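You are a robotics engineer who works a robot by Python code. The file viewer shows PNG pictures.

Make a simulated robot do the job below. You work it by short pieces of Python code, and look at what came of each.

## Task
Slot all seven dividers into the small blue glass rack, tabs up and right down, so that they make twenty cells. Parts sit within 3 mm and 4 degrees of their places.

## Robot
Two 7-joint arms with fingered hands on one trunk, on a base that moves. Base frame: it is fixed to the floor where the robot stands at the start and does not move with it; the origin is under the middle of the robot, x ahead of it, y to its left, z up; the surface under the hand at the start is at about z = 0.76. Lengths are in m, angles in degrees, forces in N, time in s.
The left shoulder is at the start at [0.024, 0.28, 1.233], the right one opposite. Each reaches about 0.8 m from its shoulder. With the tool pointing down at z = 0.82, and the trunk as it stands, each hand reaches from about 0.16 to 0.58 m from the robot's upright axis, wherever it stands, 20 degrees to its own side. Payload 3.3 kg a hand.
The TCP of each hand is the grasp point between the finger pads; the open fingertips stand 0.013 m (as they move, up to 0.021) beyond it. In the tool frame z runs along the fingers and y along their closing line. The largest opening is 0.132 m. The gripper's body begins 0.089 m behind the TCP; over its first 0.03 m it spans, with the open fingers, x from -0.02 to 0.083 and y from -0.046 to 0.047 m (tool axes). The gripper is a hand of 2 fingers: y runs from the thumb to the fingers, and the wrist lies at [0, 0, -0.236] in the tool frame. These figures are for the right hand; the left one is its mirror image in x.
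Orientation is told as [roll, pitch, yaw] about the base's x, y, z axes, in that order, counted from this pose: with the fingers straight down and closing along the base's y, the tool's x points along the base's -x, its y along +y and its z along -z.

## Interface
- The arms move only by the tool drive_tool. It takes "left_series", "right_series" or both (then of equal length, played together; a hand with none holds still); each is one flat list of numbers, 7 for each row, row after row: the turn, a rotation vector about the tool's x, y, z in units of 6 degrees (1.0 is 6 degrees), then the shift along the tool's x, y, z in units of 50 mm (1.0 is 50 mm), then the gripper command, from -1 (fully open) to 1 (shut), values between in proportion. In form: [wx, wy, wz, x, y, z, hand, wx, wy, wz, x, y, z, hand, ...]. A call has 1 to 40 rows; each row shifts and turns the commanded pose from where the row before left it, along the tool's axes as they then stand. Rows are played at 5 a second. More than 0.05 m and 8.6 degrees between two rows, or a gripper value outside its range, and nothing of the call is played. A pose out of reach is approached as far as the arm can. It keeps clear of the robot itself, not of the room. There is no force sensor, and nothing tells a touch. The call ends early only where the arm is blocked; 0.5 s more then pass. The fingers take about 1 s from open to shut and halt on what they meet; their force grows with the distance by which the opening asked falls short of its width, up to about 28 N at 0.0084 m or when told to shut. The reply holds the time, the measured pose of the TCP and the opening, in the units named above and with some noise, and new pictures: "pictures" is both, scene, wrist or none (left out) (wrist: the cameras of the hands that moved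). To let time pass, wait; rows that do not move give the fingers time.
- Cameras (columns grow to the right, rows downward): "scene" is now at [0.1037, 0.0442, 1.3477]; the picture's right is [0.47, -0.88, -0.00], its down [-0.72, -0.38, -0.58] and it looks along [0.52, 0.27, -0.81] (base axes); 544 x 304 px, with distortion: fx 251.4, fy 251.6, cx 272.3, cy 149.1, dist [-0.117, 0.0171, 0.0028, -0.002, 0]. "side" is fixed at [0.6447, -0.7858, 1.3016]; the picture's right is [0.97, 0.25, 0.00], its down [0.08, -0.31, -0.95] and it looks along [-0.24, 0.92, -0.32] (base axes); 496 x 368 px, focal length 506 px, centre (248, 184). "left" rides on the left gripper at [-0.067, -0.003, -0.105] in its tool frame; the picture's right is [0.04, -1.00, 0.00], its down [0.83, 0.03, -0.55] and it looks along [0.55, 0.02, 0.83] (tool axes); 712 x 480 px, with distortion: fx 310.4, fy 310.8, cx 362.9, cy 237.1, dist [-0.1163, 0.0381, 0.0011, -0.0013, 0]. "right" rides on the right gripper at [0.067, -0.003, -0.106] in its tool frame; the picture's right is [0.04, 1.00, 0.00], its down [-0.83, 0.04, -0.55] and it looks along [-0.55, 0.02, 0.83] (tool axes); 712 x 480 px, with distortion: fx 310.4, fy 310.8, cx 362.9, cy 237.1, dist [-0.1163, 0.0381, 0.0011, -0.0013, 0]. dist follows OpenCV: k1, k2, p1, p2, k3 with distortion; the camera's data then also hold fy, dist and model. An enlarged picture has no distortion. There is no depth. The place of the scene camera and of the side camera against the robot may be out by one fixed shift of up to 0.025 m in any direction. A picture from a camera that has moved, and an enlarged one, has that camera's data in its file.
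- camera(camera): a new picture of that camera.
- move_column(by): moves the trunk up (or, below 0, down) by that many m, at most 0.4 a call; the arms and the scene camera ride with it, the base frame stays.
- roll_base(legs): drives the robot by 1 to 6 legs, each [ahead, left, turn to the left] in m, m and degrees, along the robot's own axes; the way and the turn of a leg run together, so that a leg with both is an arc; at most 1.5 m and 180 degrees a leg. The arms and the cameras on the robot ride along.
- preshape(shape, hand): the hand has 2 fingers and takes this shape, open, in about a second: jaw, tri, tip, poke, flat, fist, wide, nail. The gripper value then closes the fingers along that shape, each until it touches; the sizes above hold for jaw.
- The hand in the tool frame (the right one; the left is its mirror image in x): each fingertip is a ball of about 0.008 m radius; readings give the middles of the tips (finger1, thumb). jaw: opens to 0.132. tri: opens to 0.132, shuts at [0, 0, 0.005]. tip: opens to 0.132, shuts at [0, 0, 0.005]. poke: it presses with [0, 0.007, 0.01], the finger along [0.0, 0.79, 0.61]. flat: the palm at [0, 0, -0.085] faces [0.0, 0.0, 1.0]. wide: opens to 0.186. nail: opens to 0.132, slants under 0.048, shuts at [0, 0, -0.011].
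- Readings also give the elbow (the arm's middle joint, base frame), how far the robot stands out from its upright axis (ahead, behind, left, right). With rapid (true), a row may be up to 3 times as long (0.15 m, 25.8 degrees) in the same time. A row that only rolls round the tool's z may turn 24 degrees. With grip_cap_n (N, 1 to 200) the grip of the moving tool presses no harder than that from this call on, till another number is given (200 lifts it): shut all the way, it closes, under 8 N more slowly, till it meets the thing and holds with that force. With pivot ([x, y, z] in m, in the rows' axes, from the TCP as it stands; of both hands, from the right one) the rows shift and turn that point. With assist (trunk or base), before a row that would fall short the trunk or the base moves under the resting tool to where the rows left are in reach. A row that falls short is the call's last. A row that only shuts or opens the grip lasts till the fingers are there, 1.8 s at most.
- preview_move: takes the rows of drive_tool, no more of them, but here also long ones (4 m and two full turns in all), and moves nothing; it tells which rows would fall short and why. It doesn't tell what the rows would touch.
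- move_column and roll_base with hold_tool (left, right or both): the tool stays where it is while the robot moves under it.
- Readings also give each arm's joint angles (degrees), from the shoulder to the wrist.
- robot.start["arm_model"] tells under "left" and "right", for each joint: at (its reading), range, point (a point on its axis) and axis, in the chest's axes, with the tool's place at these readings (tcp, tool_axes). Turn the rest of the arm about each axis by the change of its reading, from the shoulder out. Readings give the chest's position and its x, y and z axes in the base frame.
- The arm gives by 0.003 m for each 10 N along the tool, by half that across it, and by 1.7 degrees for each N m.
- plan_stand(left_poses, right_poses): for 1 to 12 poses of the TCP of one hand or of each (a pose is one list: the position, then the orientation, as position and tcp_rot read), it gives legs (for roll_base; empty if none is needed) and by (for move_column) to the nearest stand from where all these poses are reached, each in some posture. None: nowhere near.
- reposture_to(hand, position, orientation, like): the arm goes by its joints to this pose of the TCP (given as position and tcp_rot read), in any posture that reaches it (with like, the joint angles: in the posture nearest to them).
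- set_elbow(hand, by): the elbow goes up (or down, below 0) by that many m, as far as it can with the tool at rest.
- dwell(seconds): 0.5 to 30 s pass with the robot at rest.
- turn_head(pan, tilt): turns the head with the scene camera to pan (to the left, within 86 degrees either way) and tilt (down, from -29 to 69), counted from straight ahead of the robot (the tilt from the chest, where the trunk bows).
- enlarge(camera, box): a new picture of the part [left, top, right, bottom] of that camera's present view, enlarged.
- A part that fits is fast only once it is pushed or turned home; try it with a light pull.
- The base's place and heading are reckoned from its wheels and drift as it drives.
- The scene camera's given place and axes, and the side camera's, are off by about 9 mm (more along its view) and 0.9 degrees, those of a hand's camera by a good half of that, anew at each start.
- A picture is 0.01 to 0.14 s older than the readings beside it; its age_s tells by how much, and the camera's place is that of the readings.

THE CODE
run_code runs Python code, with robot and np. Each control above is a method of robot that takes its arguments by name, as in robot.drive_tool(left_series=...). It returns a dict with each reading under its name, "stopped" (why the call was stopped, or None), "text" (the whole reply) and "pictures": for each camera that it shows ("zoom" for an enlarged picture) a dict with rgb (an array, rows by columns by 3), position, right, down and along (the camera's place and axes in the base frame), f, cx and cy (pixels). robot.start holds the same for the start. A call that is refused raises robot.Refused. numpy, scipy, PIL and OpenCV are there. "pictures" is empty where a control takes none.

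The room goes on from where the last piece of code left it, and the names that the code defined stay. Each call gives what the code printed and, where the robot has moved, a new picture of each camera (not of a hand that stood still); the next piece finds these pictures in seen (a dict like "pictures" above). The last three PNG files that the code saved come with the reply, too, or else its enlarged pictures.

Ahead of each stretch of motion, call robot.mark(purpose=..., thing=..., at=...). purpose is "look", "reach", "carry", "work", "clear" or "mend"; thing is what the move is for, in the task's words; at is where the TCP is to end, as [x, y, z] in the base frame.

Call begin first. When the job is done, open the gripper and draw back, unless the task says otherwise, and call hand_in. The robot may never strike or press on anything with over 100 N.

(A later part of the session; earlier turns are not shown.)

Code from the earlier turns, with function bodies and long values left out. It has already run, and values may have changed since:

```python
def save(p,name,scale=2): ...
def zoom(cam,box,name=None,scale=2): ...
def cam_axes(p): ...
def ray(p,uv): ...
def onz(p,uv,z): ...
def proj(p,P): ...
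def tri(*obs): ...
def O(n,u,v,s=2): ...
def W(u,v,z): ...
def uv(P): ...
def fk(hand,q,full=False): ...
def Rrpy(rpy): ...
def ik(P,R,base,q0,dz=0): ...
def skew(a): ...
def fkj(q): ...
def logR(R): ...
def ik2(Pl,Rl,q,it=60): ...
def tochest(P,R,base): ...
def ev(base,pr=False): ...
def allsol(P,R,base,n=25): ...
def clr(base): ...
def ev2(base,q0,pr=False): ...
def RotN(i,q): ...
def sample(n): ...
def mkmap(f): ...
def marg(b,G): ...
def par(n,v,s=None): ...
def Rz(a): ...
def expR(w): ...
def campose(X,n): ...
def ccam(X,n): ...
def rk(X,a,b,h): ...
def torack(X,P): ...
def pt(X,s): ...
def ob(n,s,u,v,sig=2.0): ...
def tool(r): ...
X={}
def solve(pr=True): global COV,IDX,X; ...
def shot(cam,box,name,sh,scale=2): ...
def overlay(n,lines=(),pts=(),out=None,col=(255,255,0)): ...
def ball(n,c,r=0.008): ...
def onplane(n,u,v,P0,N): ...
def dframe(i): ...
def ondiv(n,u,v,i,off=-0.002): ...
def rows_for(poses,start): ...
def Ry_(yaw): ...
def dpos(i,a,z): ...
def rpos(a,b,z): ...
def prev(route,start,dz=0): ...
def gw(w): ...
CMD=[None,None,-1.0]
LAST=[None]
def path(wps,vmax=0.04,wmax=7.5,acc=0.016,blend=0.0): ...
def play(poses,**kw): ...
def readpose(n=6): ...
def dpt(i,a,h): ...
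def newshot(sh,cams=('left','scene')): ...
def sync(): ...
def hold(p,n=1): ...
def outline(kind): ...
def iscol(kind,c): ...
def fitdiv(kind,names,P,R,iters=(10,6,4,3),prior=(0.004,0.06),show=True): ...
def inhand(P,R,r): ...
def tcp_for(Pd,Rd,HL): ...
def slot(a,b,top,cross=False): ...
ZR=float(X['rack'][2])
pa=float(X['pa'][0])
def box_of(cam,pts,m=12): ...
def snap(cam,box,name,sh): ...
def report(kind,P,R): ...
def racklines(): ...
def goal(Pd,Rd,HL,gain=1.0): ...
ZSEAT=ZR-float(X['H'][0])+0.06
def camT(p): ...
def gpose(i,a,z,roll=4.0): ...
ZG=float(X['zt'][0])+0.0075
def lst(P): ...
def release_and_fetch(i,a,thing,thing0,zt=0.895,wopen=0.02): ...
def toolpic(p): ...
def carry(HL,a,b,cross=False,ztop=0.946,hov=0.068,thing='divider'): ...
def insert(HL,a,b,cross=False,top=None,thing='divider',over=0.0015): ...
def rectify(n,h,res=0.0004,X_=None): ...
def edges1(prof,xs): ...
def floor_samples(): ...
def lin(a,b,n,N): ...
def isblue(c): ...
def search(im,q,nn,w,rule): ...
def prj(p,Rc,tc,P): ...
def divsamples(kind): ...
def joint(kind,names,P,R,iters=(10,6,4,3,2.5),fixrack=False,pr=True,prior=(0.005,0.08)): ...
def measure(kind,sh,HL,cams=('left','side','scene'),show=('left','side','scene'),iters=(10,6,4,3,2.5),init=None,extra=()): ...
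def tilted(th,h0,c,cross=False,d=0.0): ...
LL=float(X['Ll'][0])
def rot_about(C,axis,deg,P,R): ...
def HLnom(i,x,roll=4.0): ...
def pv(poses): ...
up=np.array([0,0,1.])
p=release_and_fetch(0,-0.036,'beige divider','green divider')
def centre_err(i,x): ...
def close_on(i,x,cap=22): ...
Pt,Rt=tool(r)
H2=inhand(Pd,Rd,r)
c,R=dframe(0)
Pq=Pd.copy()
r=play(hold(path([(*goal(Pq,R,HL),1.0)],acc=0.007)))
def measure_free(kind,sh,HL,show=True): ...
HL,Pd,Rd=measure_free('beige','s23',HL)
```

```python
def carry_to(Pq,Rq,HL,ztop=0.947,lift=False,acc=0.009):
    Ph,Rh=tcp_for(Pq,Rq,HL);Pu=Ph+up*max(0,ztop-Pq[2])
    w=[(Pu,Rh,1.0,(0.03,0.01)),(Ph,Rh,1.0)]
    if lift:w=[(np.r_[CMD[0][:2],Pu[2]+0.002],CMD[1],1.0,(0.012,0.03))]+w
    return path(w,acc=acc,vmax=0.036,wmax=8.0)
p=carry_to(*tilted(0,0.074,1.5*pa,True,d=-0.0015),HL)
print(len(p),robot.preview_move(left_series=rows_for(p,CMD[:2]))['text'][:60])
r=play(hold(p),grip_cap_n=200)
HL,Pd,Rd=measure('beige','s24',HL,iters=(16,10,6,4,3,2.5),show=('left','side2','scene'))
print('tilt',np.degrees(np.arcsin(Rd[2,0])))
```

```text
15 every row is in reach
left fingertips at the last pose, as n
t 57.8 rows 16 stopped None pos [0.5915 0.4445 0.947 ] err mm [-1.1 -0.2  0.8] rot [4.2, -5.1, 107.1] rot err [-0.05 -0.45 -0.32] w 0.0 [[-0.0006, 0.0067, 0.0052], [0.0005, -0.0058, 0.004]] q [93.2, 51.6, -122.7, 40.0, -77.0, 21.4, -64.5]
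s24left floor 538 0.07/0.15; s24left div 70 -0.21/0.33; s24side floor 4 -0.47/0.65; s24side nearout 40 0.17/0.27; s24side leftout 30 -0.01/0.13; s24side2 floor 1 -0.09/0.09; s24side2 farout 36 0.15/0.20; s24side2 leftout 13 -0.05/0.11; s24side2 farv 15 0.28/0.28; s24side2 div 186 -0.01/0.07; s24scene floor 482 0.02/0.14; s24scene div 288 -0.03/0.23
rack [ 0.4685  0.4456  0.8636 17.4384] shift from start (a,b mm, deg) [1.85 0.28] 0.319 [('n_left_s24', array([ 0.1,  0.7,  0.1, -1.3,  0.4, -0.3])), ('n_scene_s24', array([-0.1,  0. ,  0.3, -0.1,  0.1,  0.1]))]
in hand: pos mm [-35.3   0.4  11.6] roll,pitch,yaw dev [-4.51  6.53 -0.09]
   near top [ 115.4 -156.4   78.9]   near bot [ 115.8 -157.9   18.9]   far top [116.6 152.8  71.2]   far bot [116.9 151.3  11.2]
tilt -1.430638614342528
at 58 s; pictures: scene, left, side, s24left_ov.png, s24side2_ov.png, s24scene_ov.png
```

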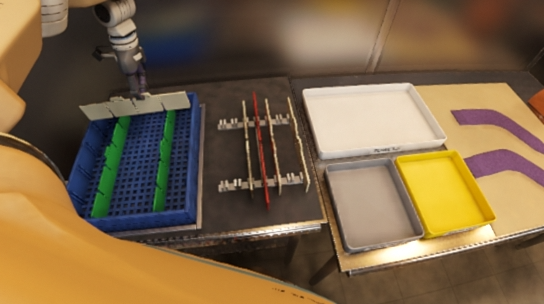

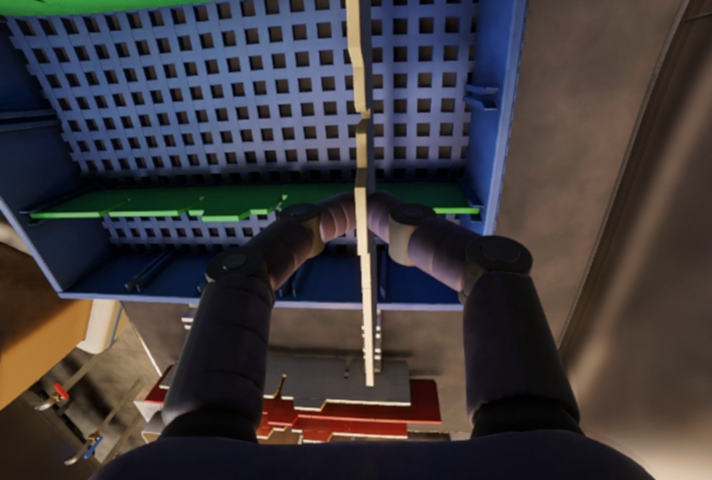

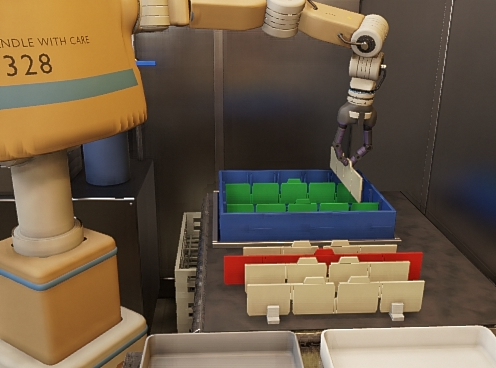

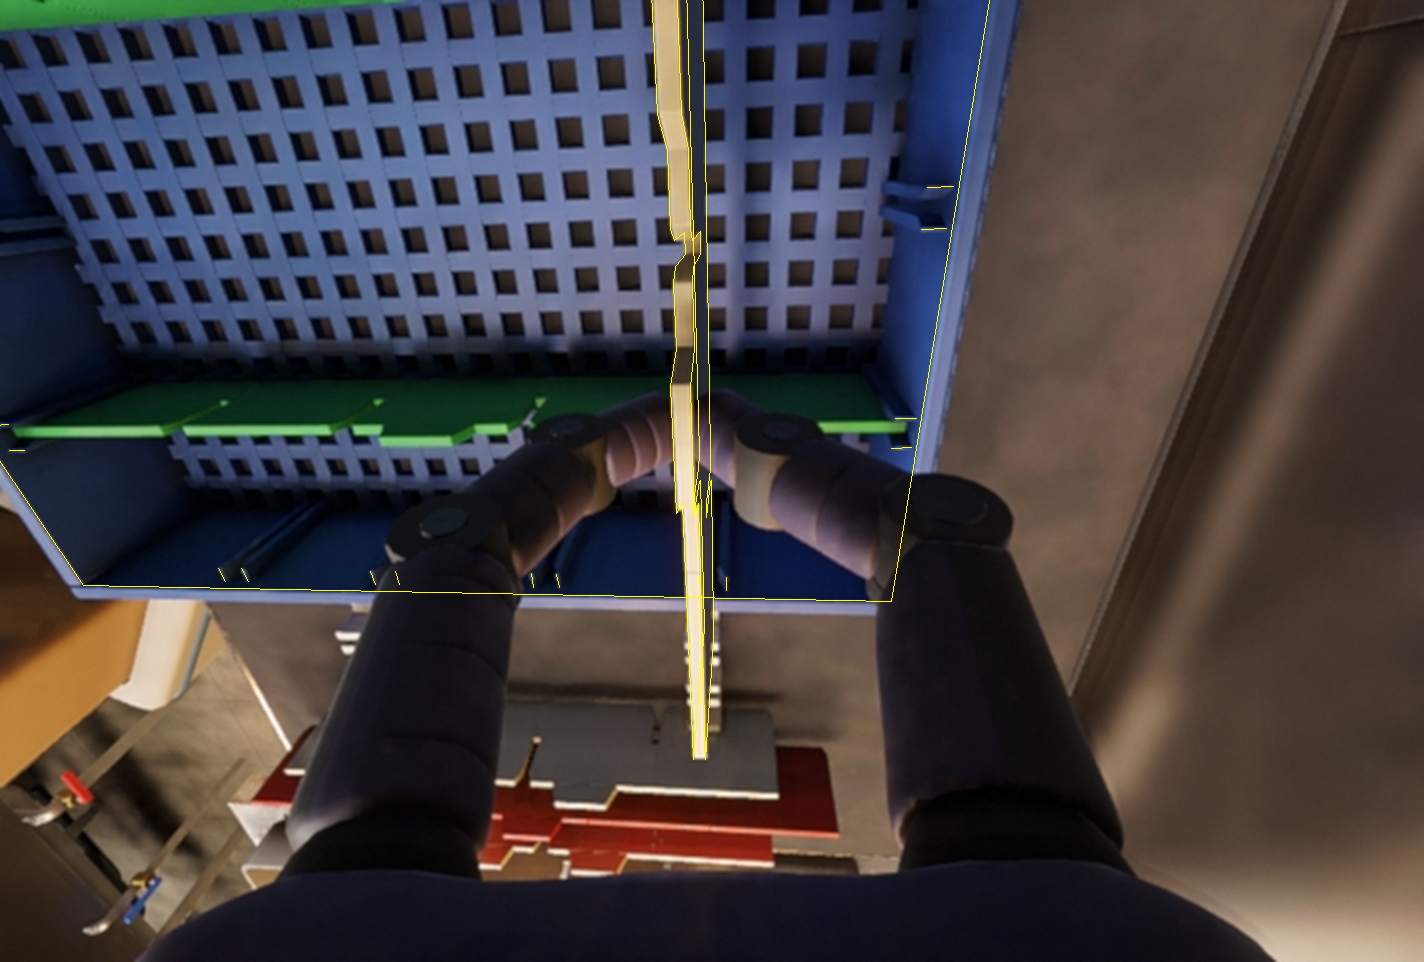

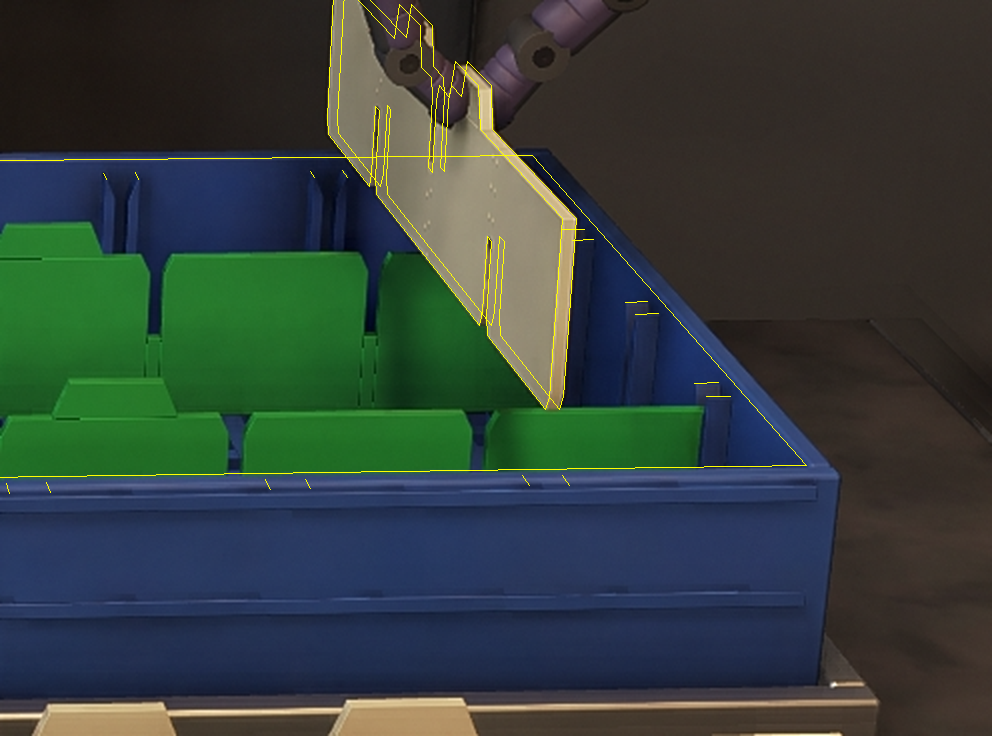

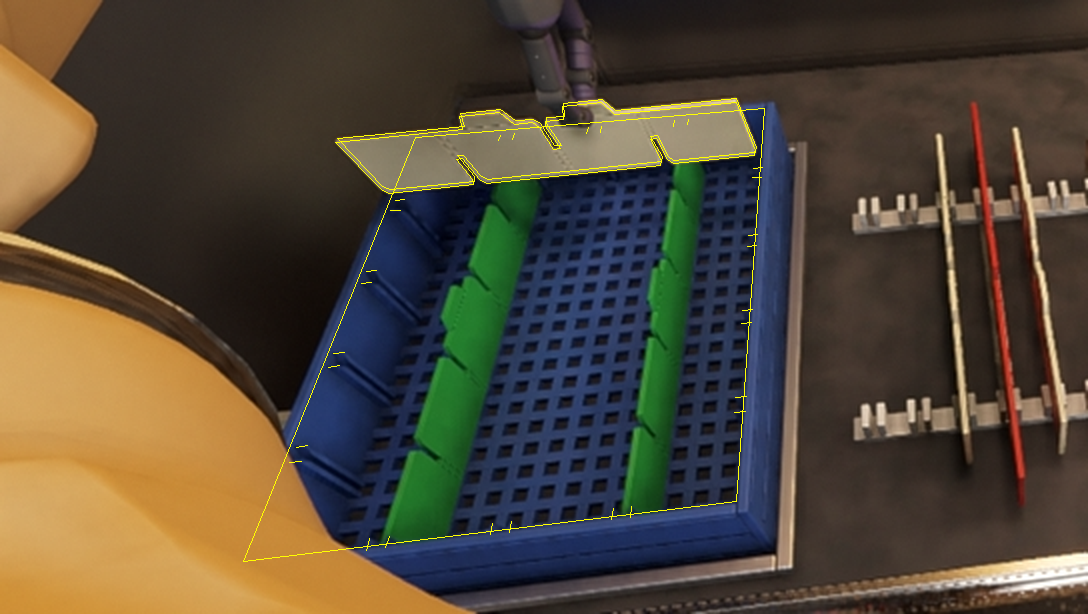

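```python
Ib=0.1555;Ia=0.1944;LS=float(X['Ls'][0])
def dip(HL,c,cross,th=-1.7,hf=-0.007,d=-0.0012):
    L=LS if cross else LL;t=np.radians(th);h0=hf+0.06*np.cos(t)-L/2*np.sin(t)
    g=goal(*tilted(th,h0,c,cross,d=d),HL)
    return path([(*g,1.0)],acc=0.005,wmax=3)
robot.mark(purpose='work',thing='beige divider',at=lst(tcp_for(*slot(1.5*pa,0,ZSEAT,True),HL)[0]))
r=play(hold(dip(HL,1.5*pa,True)))
HL,Pd,Rd=measure('beige','s25',HL,show=('side2','scene'))
print('tilt',np.degrees(np.arcsin(Rd[2,0])))
```

```text
t 58.9 rows 5 stopped None pos [0.5907 0.4465 0.9301] err mm [-2.1 -0.7  1.2] rot [4.9, -5.0, 107.6] rot err [-0.   -0.04  0.04] w 0.0 [[-0.0006, 0.0067, 0.0052], [0.0005, -0.0058, 0.004]] q [89.3, 49.0, -124.4, 34.5, -74.8, 25.5, -65.5]
s25left floor 525 0.07/0.15; s25left div 50 -0.04/0.24; s25side floor 3 -0.61/0.66; s25side nearout 40 0.19/0.27; s25side leftout 30 0.02/0.12; s25side2 floor 2 -0.65/0.65; s25side2 farout 36 0.15/0.25; s25side2 leftout 12 0.07/0.24; s25side2 farv 15 0.18/0.18; s25side2 div 199 0.01/0.07; s25scene floor 480 0.02/0.11; s25scene div 287 -0.08/0.26
rack [ 0.4686  0.4454  0.8636 17.4079] shift from start (a,b mm, deg) [1.86 0.03] 0.288 [('n_left_s25', array([-0.2,  0.4,  0.4, -0.9,  0.3, -0.7])), ('n_scene_s25', array([-0.1, -0. ,  0.3,  0. ,  0.3, -0.2]))]
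in hand: pos mm [-35.6   0.2  11.6] roll,pitch,yaw dev [-4.38  6.84 -0.14]
   near top [ 116.6 -153.6   63.1]   near bot [ 116.  -155.5    3.1]   far top [114.5 155.6  53.1]   far bot [114.  153.6  -6.8]
tilt -1.8391277256178946
at 59 s; pictures: scene, left, side, s25side2_ov.png, s25scene_ov.png
```

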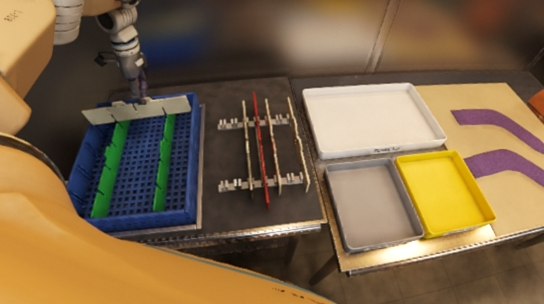

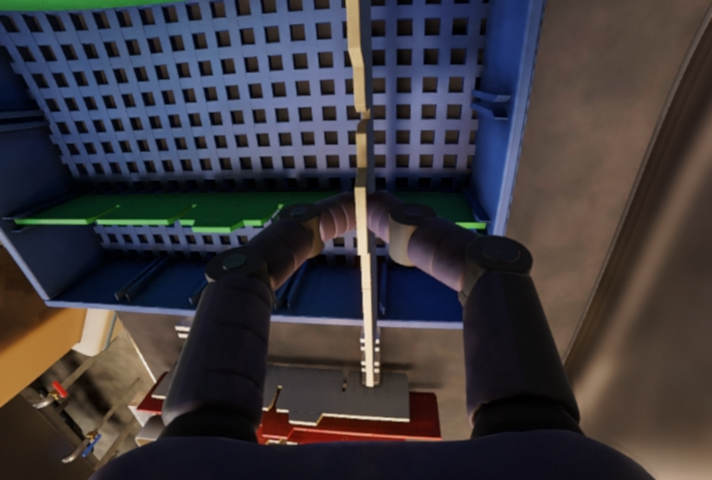

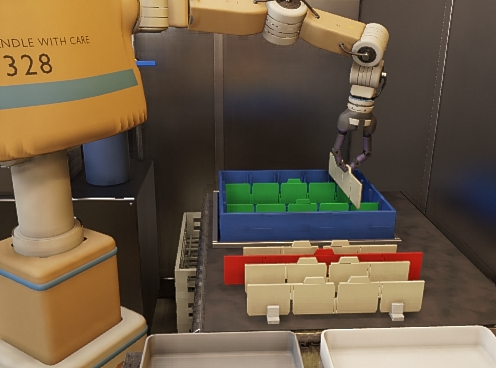

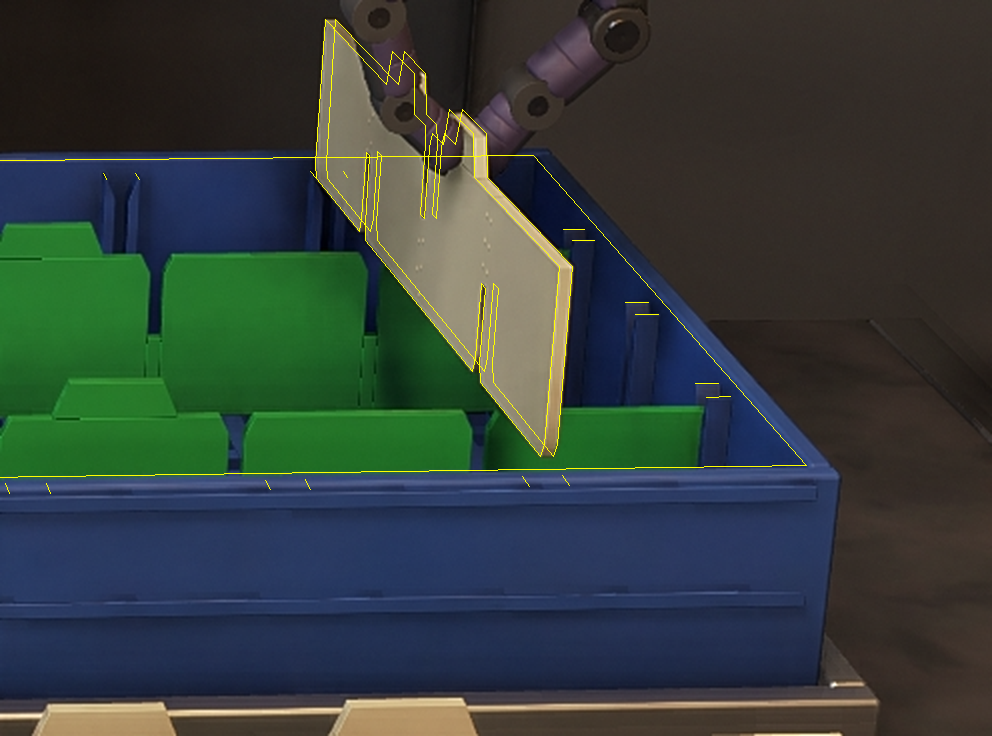

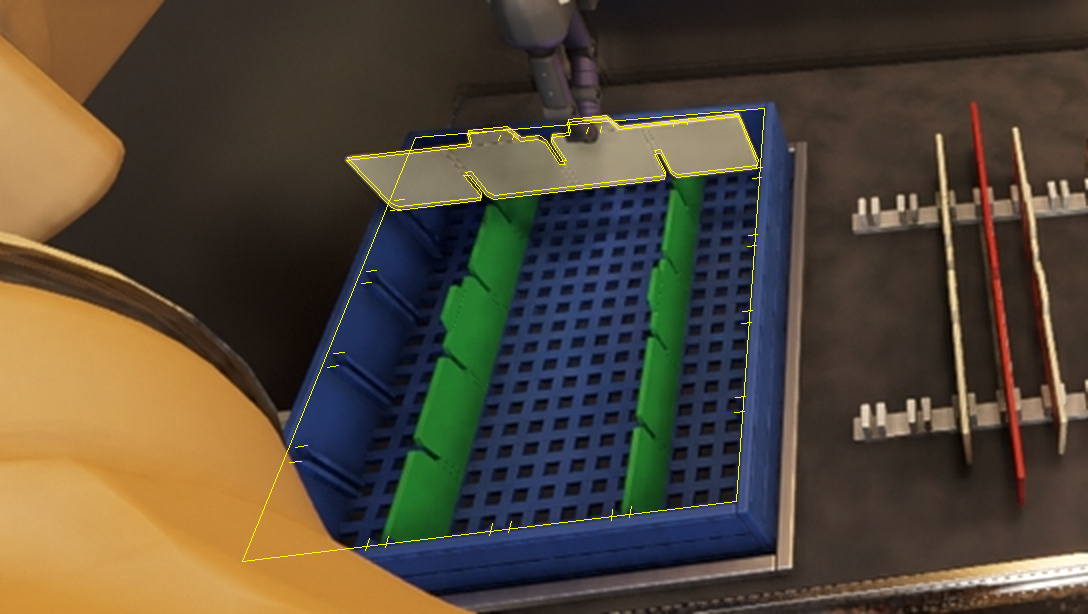

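```python
def enter(HL,Pd,Rd,c,cross,d=0.0005,h1=0.036,th1=-0.5):
    th=np.degrees(np.arcsin(Rd[2,0]));h0=Pd[2]-ZR;p=[]
    for f,dd in [(0.02,1),(0.15,1),(0.38,1),(0.65,0.6),(0.88,0.3),(1,0.2)]:
        p.append((*goal(*tilted(th+(th1-th)*f,h0+(h1-h0)*f,c,cross,d=d*dd),HL),1.0))
    return p
r=play(hold(enter(HL,Pd,Rd,1.5*pa,True)))
HL,Pd,Rd=measure('beige','s26',HL,show=('side2','scene'))
print('tilt',np.degrees(np.arcsin(Rd[2,0])))
```

```text
t 60.7 rows 7 stopped None pos [0.5937 0.4461 0.9083] err mm [-0.2 -0.6  2.4] rot [4.6, -6.4, 107.1] rot err [-0.01  0.18 -0.12] w 0.0 [[-0.0006, 0.0067, 0.0052], [0.0005, -0.0058, 0.004]] q [85.0, 46.3, -125.0, 31.3, -71.5, 26.5, -64.3]
s26left floor 503 0.04/0.14; s26left div 65 -0.04/0.31; s26side floor 4 -0.57/0.62; s26side nearout 40 0.21/0.25; s26side leftout 30 0.04/0.14; s26side2 floor 1 -0.34/0.34; s26side2 farout 38 0.13/0.24; s26side2 leftout 15 0.09/0.12; s26side2 farv 15 0.18/0.18; s26side2 div 144 0.00/0.11; s26scene floor 452 0.02/0.11; s26scene div 264 -0.08/0.18
rack [ 0.4685  0.4454  0.8636 17.4159] shift from start (a,b mm, deg) [ 1.83 -0.01] 0.296 [('n_left_s26', array([-0.1,  0.6,  0. , -0.9,  0.2, -1.5])), ('n_scene_s26', array([-0.1,  0. ,  0.2, -0.1,  0.3,  0.1]))]
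in hand: pos mm [-34.9   1.4  12.3] roll,pitch,yaw dev [-4.22  6.88 -0.  ]
   near top [ 117.4 -155.4   37.8]   near bot [ 117.  -155.9  -22.2]   far top [117.5 153.9  35.3]   far bot [117.2 153.4 -24.7]
tilt -0.47361084105213314
at 61 s; pictures: scene, left, side, s26side2_ov.png, s26scene_ov.png
```

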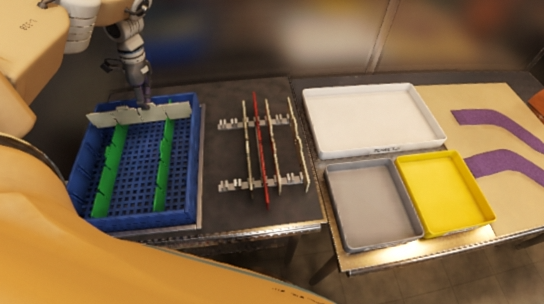

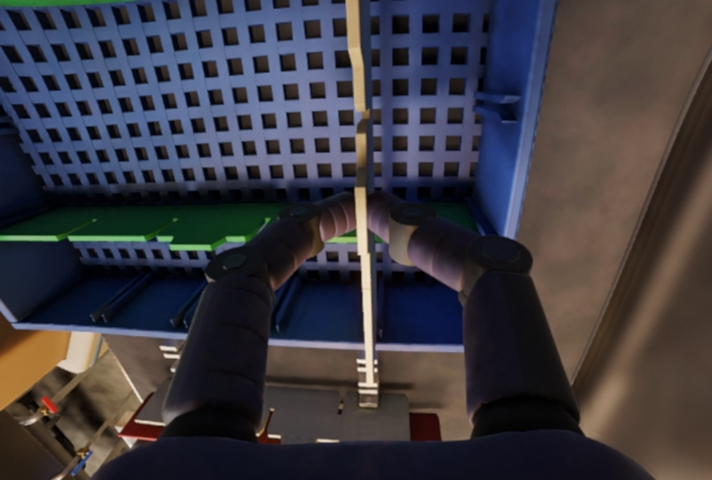

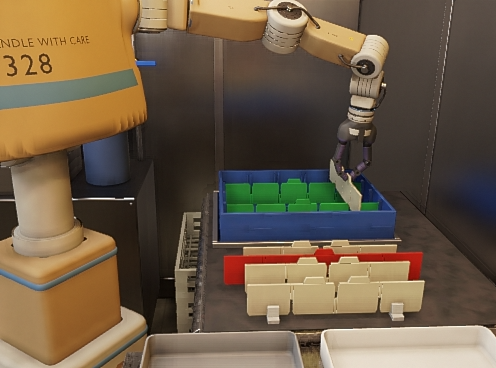

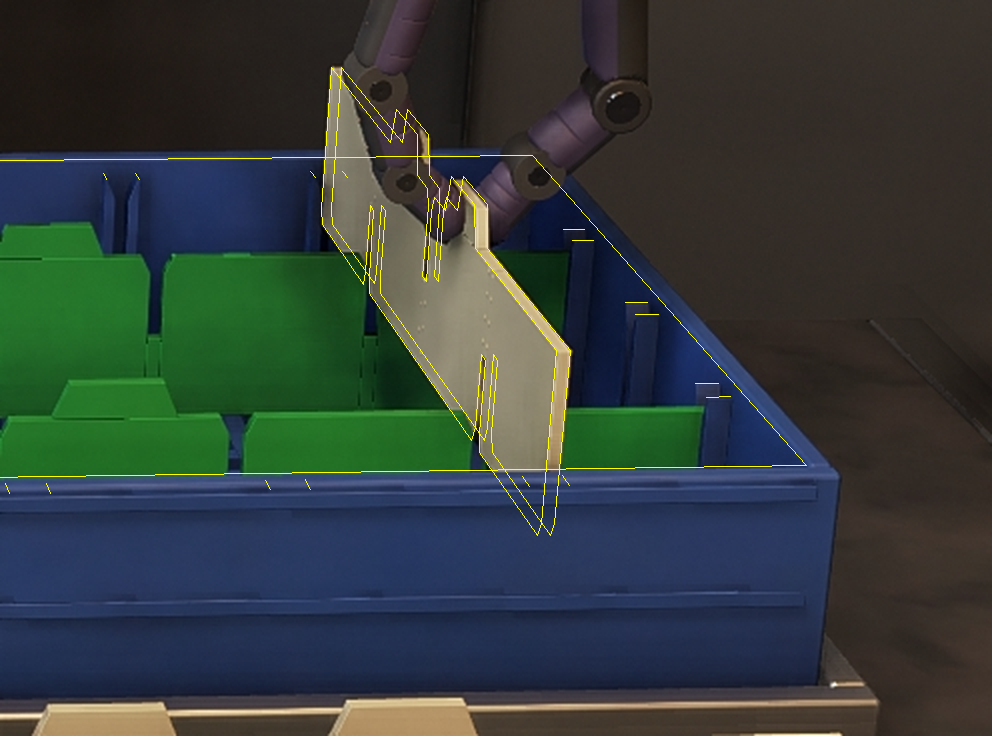

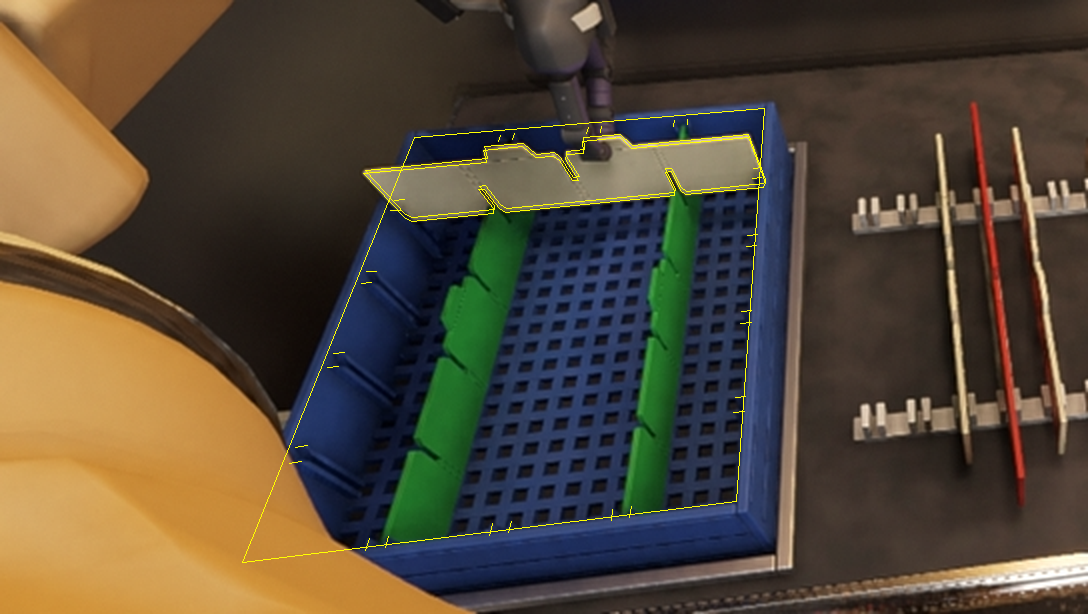

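```python
def seat(HL,Pd,Rd,c,cross,over=0.001):
    g=goal(*tilted(-0.15,ZSEAT-ZR-0.0004-over,c,cross),HL)
    D=CMD[0][2]-g[0][2];steps=[0.004,0.007]
    while sum(steps)<D-0.013:steps.append(0.009)
    steps+=[0.006,0.003];t=np.cumsum(steps)/sum(steps);p=[]
    for k,x in enumerate(t):
        f=min(1,(k+1)/2);P=CMD[0]+(g[0]-CMD[0])*[f,f,x];p.append((P,expR(f*logR(g[1]@CMD[1].T))@CMD[1],1.0))
    return p
r=play(hold(seat(HL,Pd,Rd,1.5*pa,True)),grip_cap_n=14)
HL,Pd,Rd=measure('beige','s27',HL,show=('side2','scene'))
print('tilt',np.degrees(np.arcsin(Rd[2,0])))
```

```text
t 62.5 rows 8 stopped None pos [0.5923 0.4461 0.8599] err mm [-0.7 -1.1  3. ] rot [3.9, -6.8, 107.2] rot err [ 0.16 -0.12 -0.13] w 0.0 [[-0.0006, 0.0067, 0.0052], [-0.0006, -0.0073, 0.0051]] q [75.9, 41.0, -130.4, 23.0, -61.9, 34.6, -59.8]
s27left floor 366 -0.01/0.16; s27left div 189 -0.16/0.57; s27side floor 3 -0.68/1.36; s27side nearout 40 0.25/0.44; s27side leftout 30 -0.17/0.18; s27side2 floor 1 -0.48/0.48; s27side2 farout 28 0.12/0.22; s27side2 leftout 17 -0.03/0.09; s27side2 farv 15 0.44/0.44; s27side2 div 47 0.12/0.22; s27scene floor 378 0.01/0.13; s27scene div 155 0.19/0.33
rack [ 0.4685  0.4458  0.8636 17.3868] shift from start (a,b mm, deg) [1.91 0.44] 0.267 [('n_left_s27', array([-0.8,  0.8,  0.1, -1.2, -0.3, -1.3])), ('n_scene_s27', array([-0.1, -0. ,  0.1, -0.2, -0.1, -0. ]))]
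in hand: pos mm [-36.2   0.8  11.1] roll,pitch,yaw dev [-0.36  6.72 -0.21]
   near top [ 116.9 -154.2  -10.5]   near bot [ 113.3 -154.1  -70.4]   far top [116.7 155.2 -10.1]   far bot [113.  155.2 -70. ]
tilt 0.08122456561966954
at 63 s; pictures: scene, left, side, s27side2_ov.png, s27scene_ov.png
```

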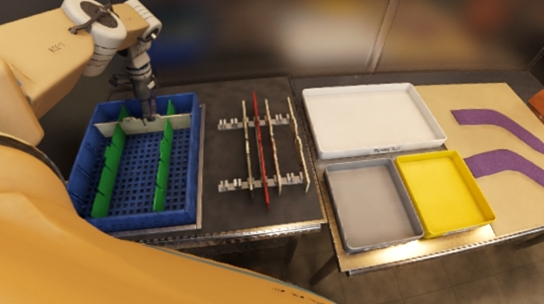

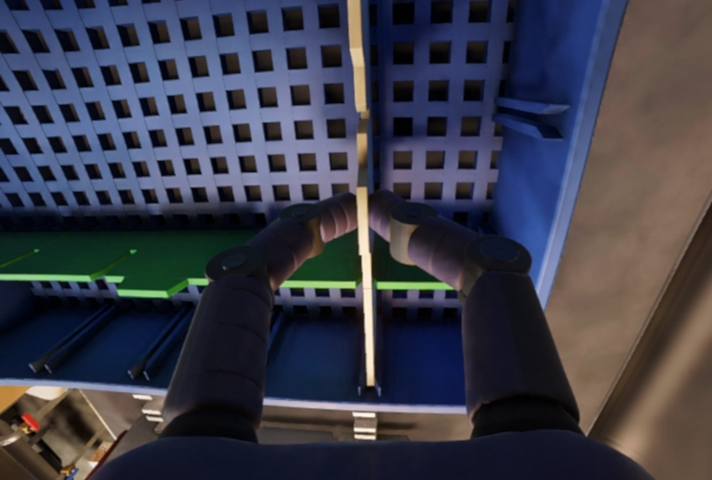

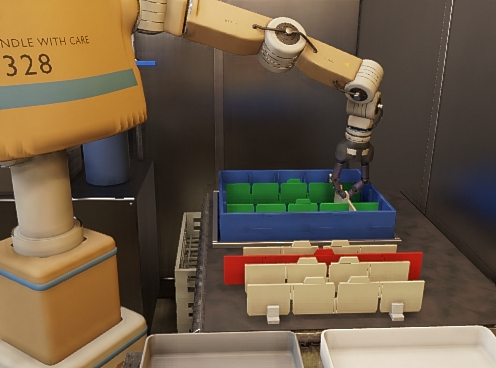

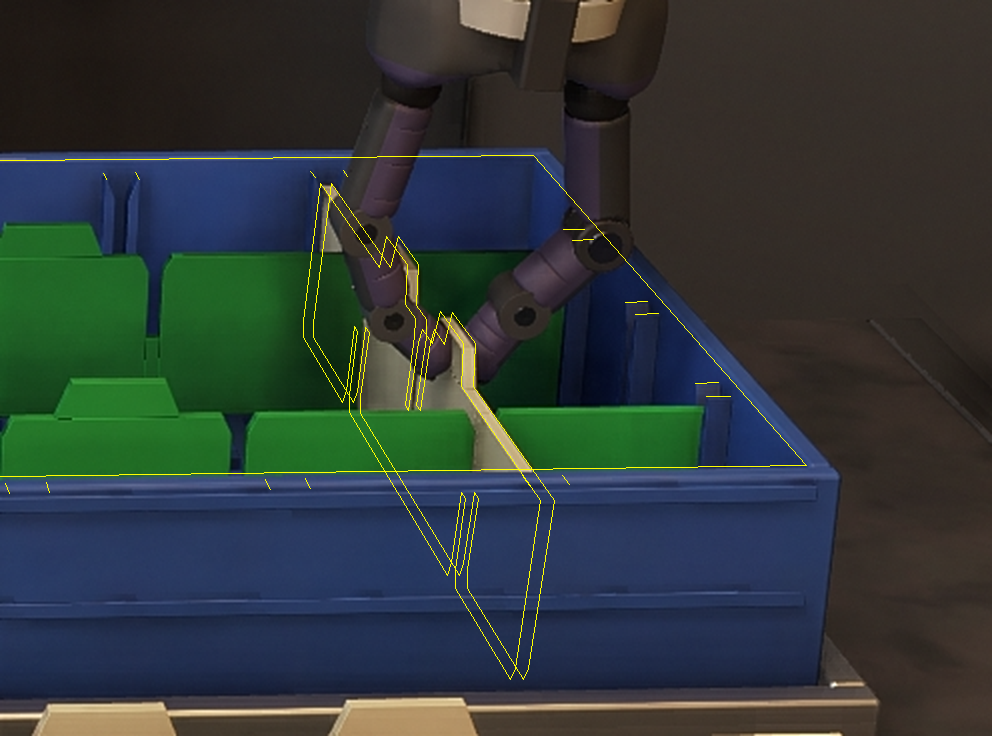

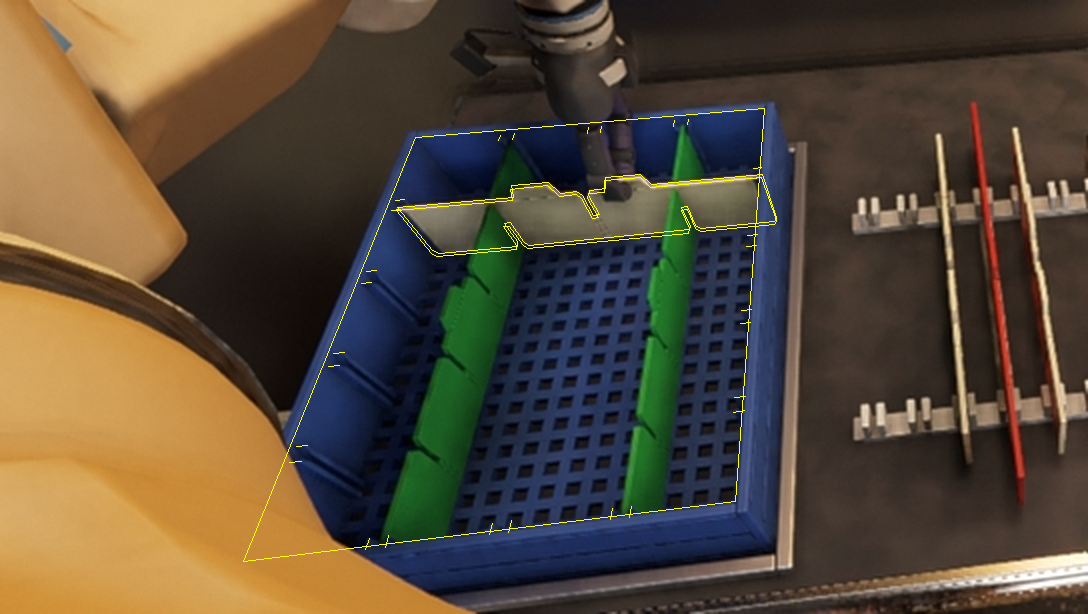

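```python
def release_and_fetch(i,a,thing,thing0,zt=0.895,wopen=0.02,comp=(0,0.002,0),roll=4.0):
    robot.mark(purpose='clear',thing=thing0,at=lst(np.r_[CMD[0][:2],zt]))
    g=gw(wopen);P0,R0_=CMD[0].copy(),CMD[1].copy()
    play([(P0,R0_,g)])
    Pg,Rg=gpose(i,a,ZG,roll);Pg=Pg+dframe(i)[1]@comp
    robot.mark(purpose='reach',thing=thing,at=lst(Pg))
    return path([(np.r_[P0[:2],zt+0.012],R0_,g,(0.02,0.05)),(np.r_[Pg[:2],zt+0.015],Rg,g,(0.05,0.02)),(Pg,Rg,g)],acc=0.008,wmax=8)
p=release_and_fetch(2,-0.036,'beige divider','beige divider')
print(robot.preview_move(left_series=rows_for(p,CMD[:2]))['text'][:60])
r=play(hold(p));print(centre_err(2,-0.036)*1000)
shot('left',[250,100,500,400],'K','s28')
```

```text
t 63.7 rows 1 stopped None pos [0.5937 0.4475 0.859 ] err mm [0.7 0.3 2.1] rot [4.0, -6.8, 107.3] rot err [ 0.13 -0.03 -0.01] w 0.0196 [[-0.0005, 0.0187, 0.0053], [-0.0001, -0.0197, 0.0052]] q [75.8, 40.7, -131.2, 22.6, -61.5, 35.4, -59.4]
every row is in reach
left fingertips at the last pose, as n
t 68.3 rows 19 stopped None pos [0.5232 0.1364 0.8619] err mm [-1.4  0.2  2.2] rot [4.0, -0.1, 17.0] rot err [ 0.03 -0.1  -0.16] w 0.0189 [[-0.0005, 0.0187, 0.0053], [0.0001, -0.0179, 0.0058]] q [84.4, 29.7, -115.8, 82.7, -64.7, -1.9, -90.6]
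[-1.2713  2.5571  2.1568]
at 68 s; pictures: scene, left, side, K.png
```

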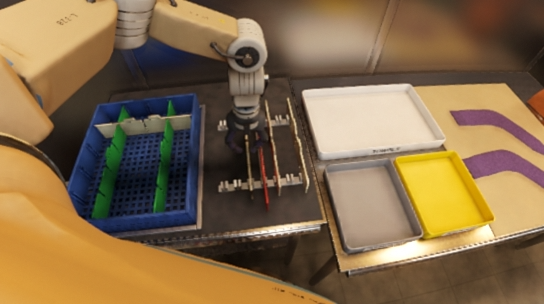

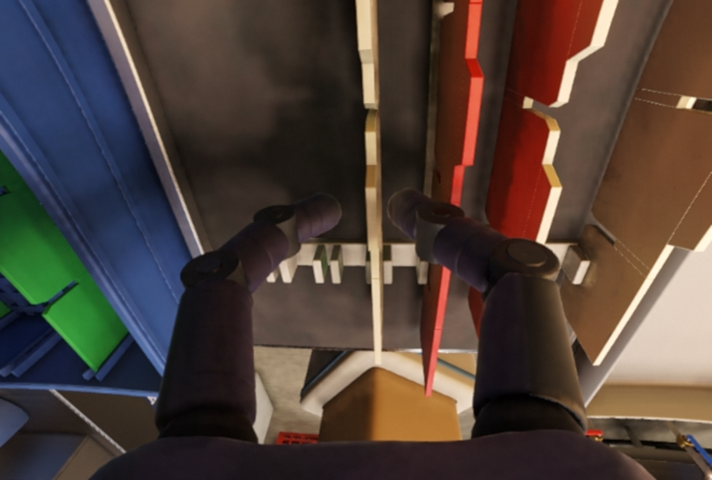

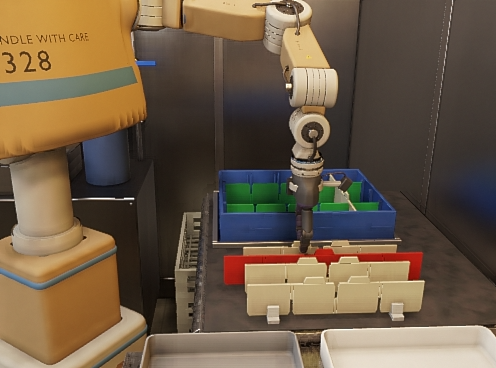

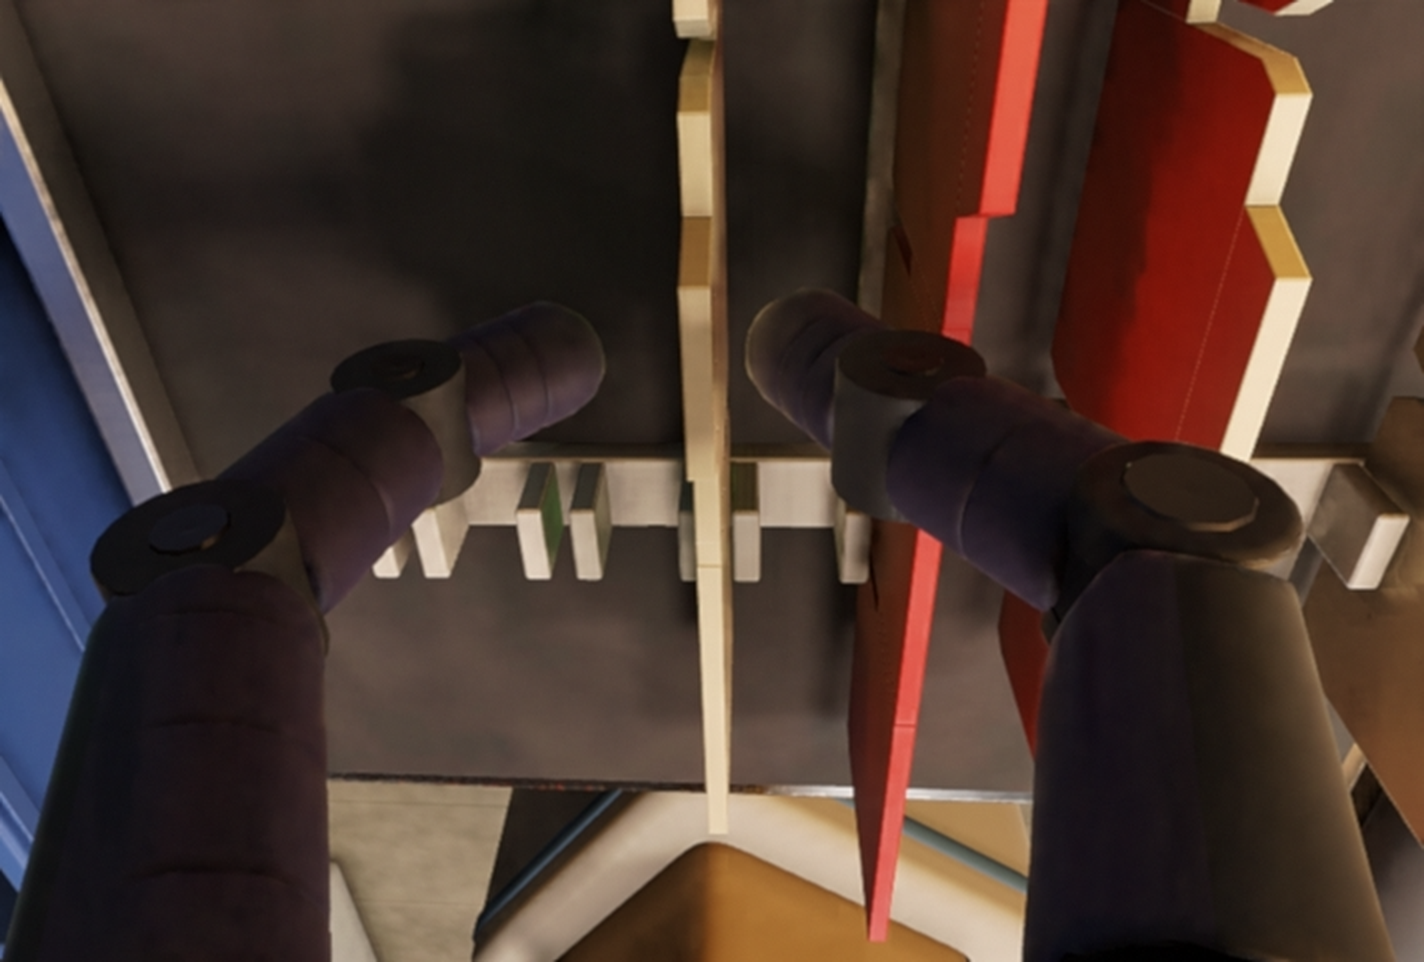

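```python
def close_on(i,x,cap=22,extra=0.0):
    e=centre_err(i,x);c,R=dframe(i);Pn=CMD[0]-R@[e[0]*0.5,e[1]+extra,max(0,e[2]-0.001)]
    r=play([(Pn,CMD[1],gw(0.015)),(Pn,CMD[1],1.0)],grip_cap_n=cap)
    Pt,Rt=tool(r);print('grip err',centre_err(i,x)*1000);return ((c-Pt)@Rt,Rt.T@R)
def lift(i,HL,a,pitch=-4.5):
    c,R=dframe(i);robot.mark(purpose='carry',thing='beige divider',at=lst(tcp_for(*slot(a,0,ZR+0.062,True),HL)[0]))
    R1=expR(R[:,1]*np.radians(pitch))@CMD[1]
    r=play(hold(path([(CMD[0]+up*0.03,expR(R[:,1]*np.radians(pitch*0.6))@CMD[1],1.0),(CMD[0]+up*0.094,R1,1.0)],acc=0.007)))
    Bl=np.array([0,0,0.0042]);Q=expR(np.array([0,1.,0])*np.radians(-pitch))
    return Bl+Q@(HL[0]-Bl),Q@HL[1]
HL=close_on(2,-0.036,extra=0.0003)
HL=lift(2,HL,0.5*pa)
HL,Pd,Rd=measure_free('beige','s29',HL)
```

```text
t 69.9 rows 2 stopped None pos [0.5247 0.1343 0.8599] err mm [-1.3  0.6  1.3] rot [4.0, -0.1, 17.0] rot err [ 0.03 -0.1  -0.16] w 0.0002 [[0.0005, 0.0078, 0.0053], [0.0007, -0.0057, 0.0045]] q [84.1, 28.8, -115.8, 81.6, -64.6, -1.7, -90.8]
grip err [-0.4576  0.108   0.1568]
t 71.7 rows 8 stopped None pos [0.5241 0.1339 0.9531] err mm [-1.9  0.2  0.5] rot [4.1, -4.5, 16.8] rot err [ 0.1   0.03 -0.35] w 0.0002 [[0.0005, 0.0078, 0.0053], [0.0007, -0.0057, 0.0045]] q [99.6, 31.8, -116.1, 98.8, -72.8, 0.8, -78.6]
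   s29left 135 med -0.43 mad 0.53;   s29side 346 med 0.05 mad 0.18;   s29scene 193 med -0.18 mad 0.75;
in hand: pos mm [-35.3   0.2  10.2] roll,pitch,yaw dev [-4.94  4.75  0.03]
at 72 s; pictures: scene, left, side, s29side_ov.png
```

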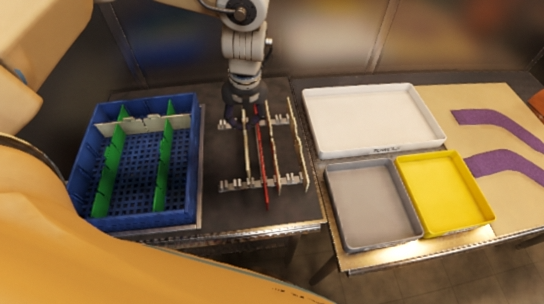

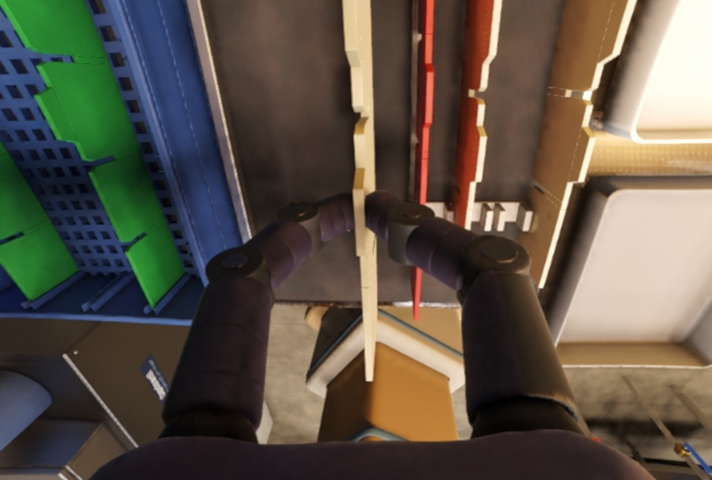

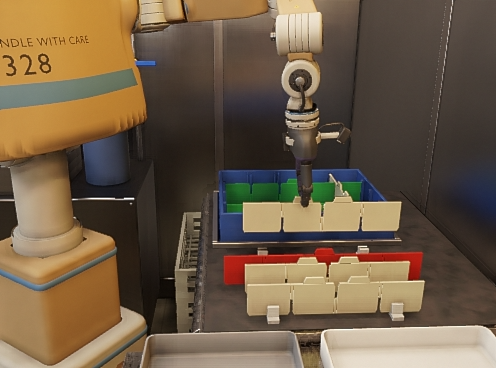

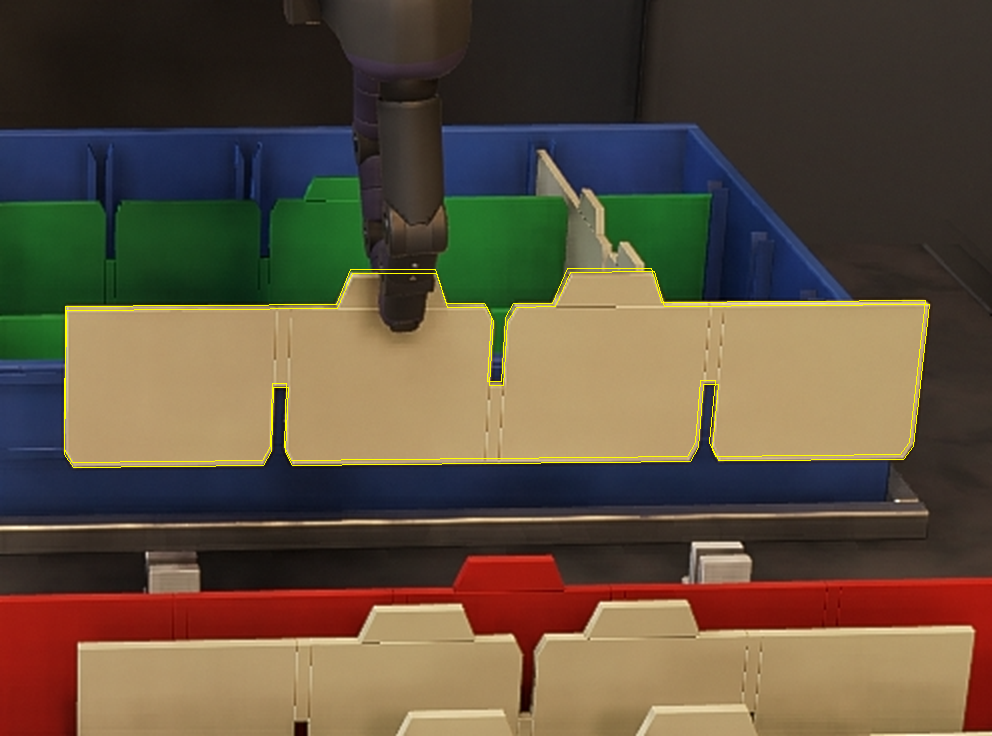

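```python
p=carry_to(*tilted(0,0.070,0.5*pa,True,d=0.0),HL)
print(len(p),robot.preview_move(left_series=rows_for(p,CMD[:2]))['text'][:60])
r=play(hold(p),grip_cap_n=200)
HL,Pd,Rd=measure('beige','s30',HL,iters=(16,10,6,4,3,2.5),show=('side2','scene'))
print('tilt',np.degrees(np.arcsin(Rd[2,0])))
```

```text
16 every row is in reach
left fingertips at the last pose, as n
t 76.1 rows 17 stopped None pos [0.5163 0.4253 0.9402] err mm [-1.   2.  -0.5] rot [4.9, -4.7, 107.2] rot err [-0.03 -0.07  0.04] w 0.0002 [[0.0005, 0.0078, 0.0053], [0.0007, -0.0057, 0.0045]] q [100.4, 70.6, -121.2, 80.5, -75.8, 6.9, -44.6]
s30left floor 461 0.02/0.14; s30left div 72 -0.06/0.38; s30side floor 4 -0.63/0.88; s30side nearout 40 0.35/0.41; s30side leftout 25 0.06/0.21; s30side div 149 -0.01/0.14; s30side2 floor 1 -0.54/0.54; s30side2 farout 40 0.15/0.15; s30side2 leftout 14 0.07/0.15; s30side2 farv 15 0.11/0.11; s30side2 div 195 -0.01/0.10; s30scene floor 401 0.01/0.12; s30scene div 231 -0.07/0.18
rack [ 0.4686  0.4455  0.8636 17.3823] shift from start (a,b mm, deg) [1.96 0.1 ] 0.262 [('n_left_s30', array([ 0.3,  0.6,  0. , -1.2,  0.1, -0.9])), ('n_scene_s30', array([-0.1,  0. ,  0.2, -0. ,  0.4,  0. ]))]
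in hand: pos mm [-35.3   1.   10.8] roll,pitch,yaw dev [-4.77  5.93 -0.05]
   near top [  37.7 -152.    72.2]   near bot [  37.6 -153.3   12.2]   far top [ 37.6 157.2  65.6]   far bot [ 37.4 155.9   5.6]
tilt -1.2242193597505744
at 76 s; pictures: scene, left, side, s30side2_ov.png, s30scene_ov.png
```

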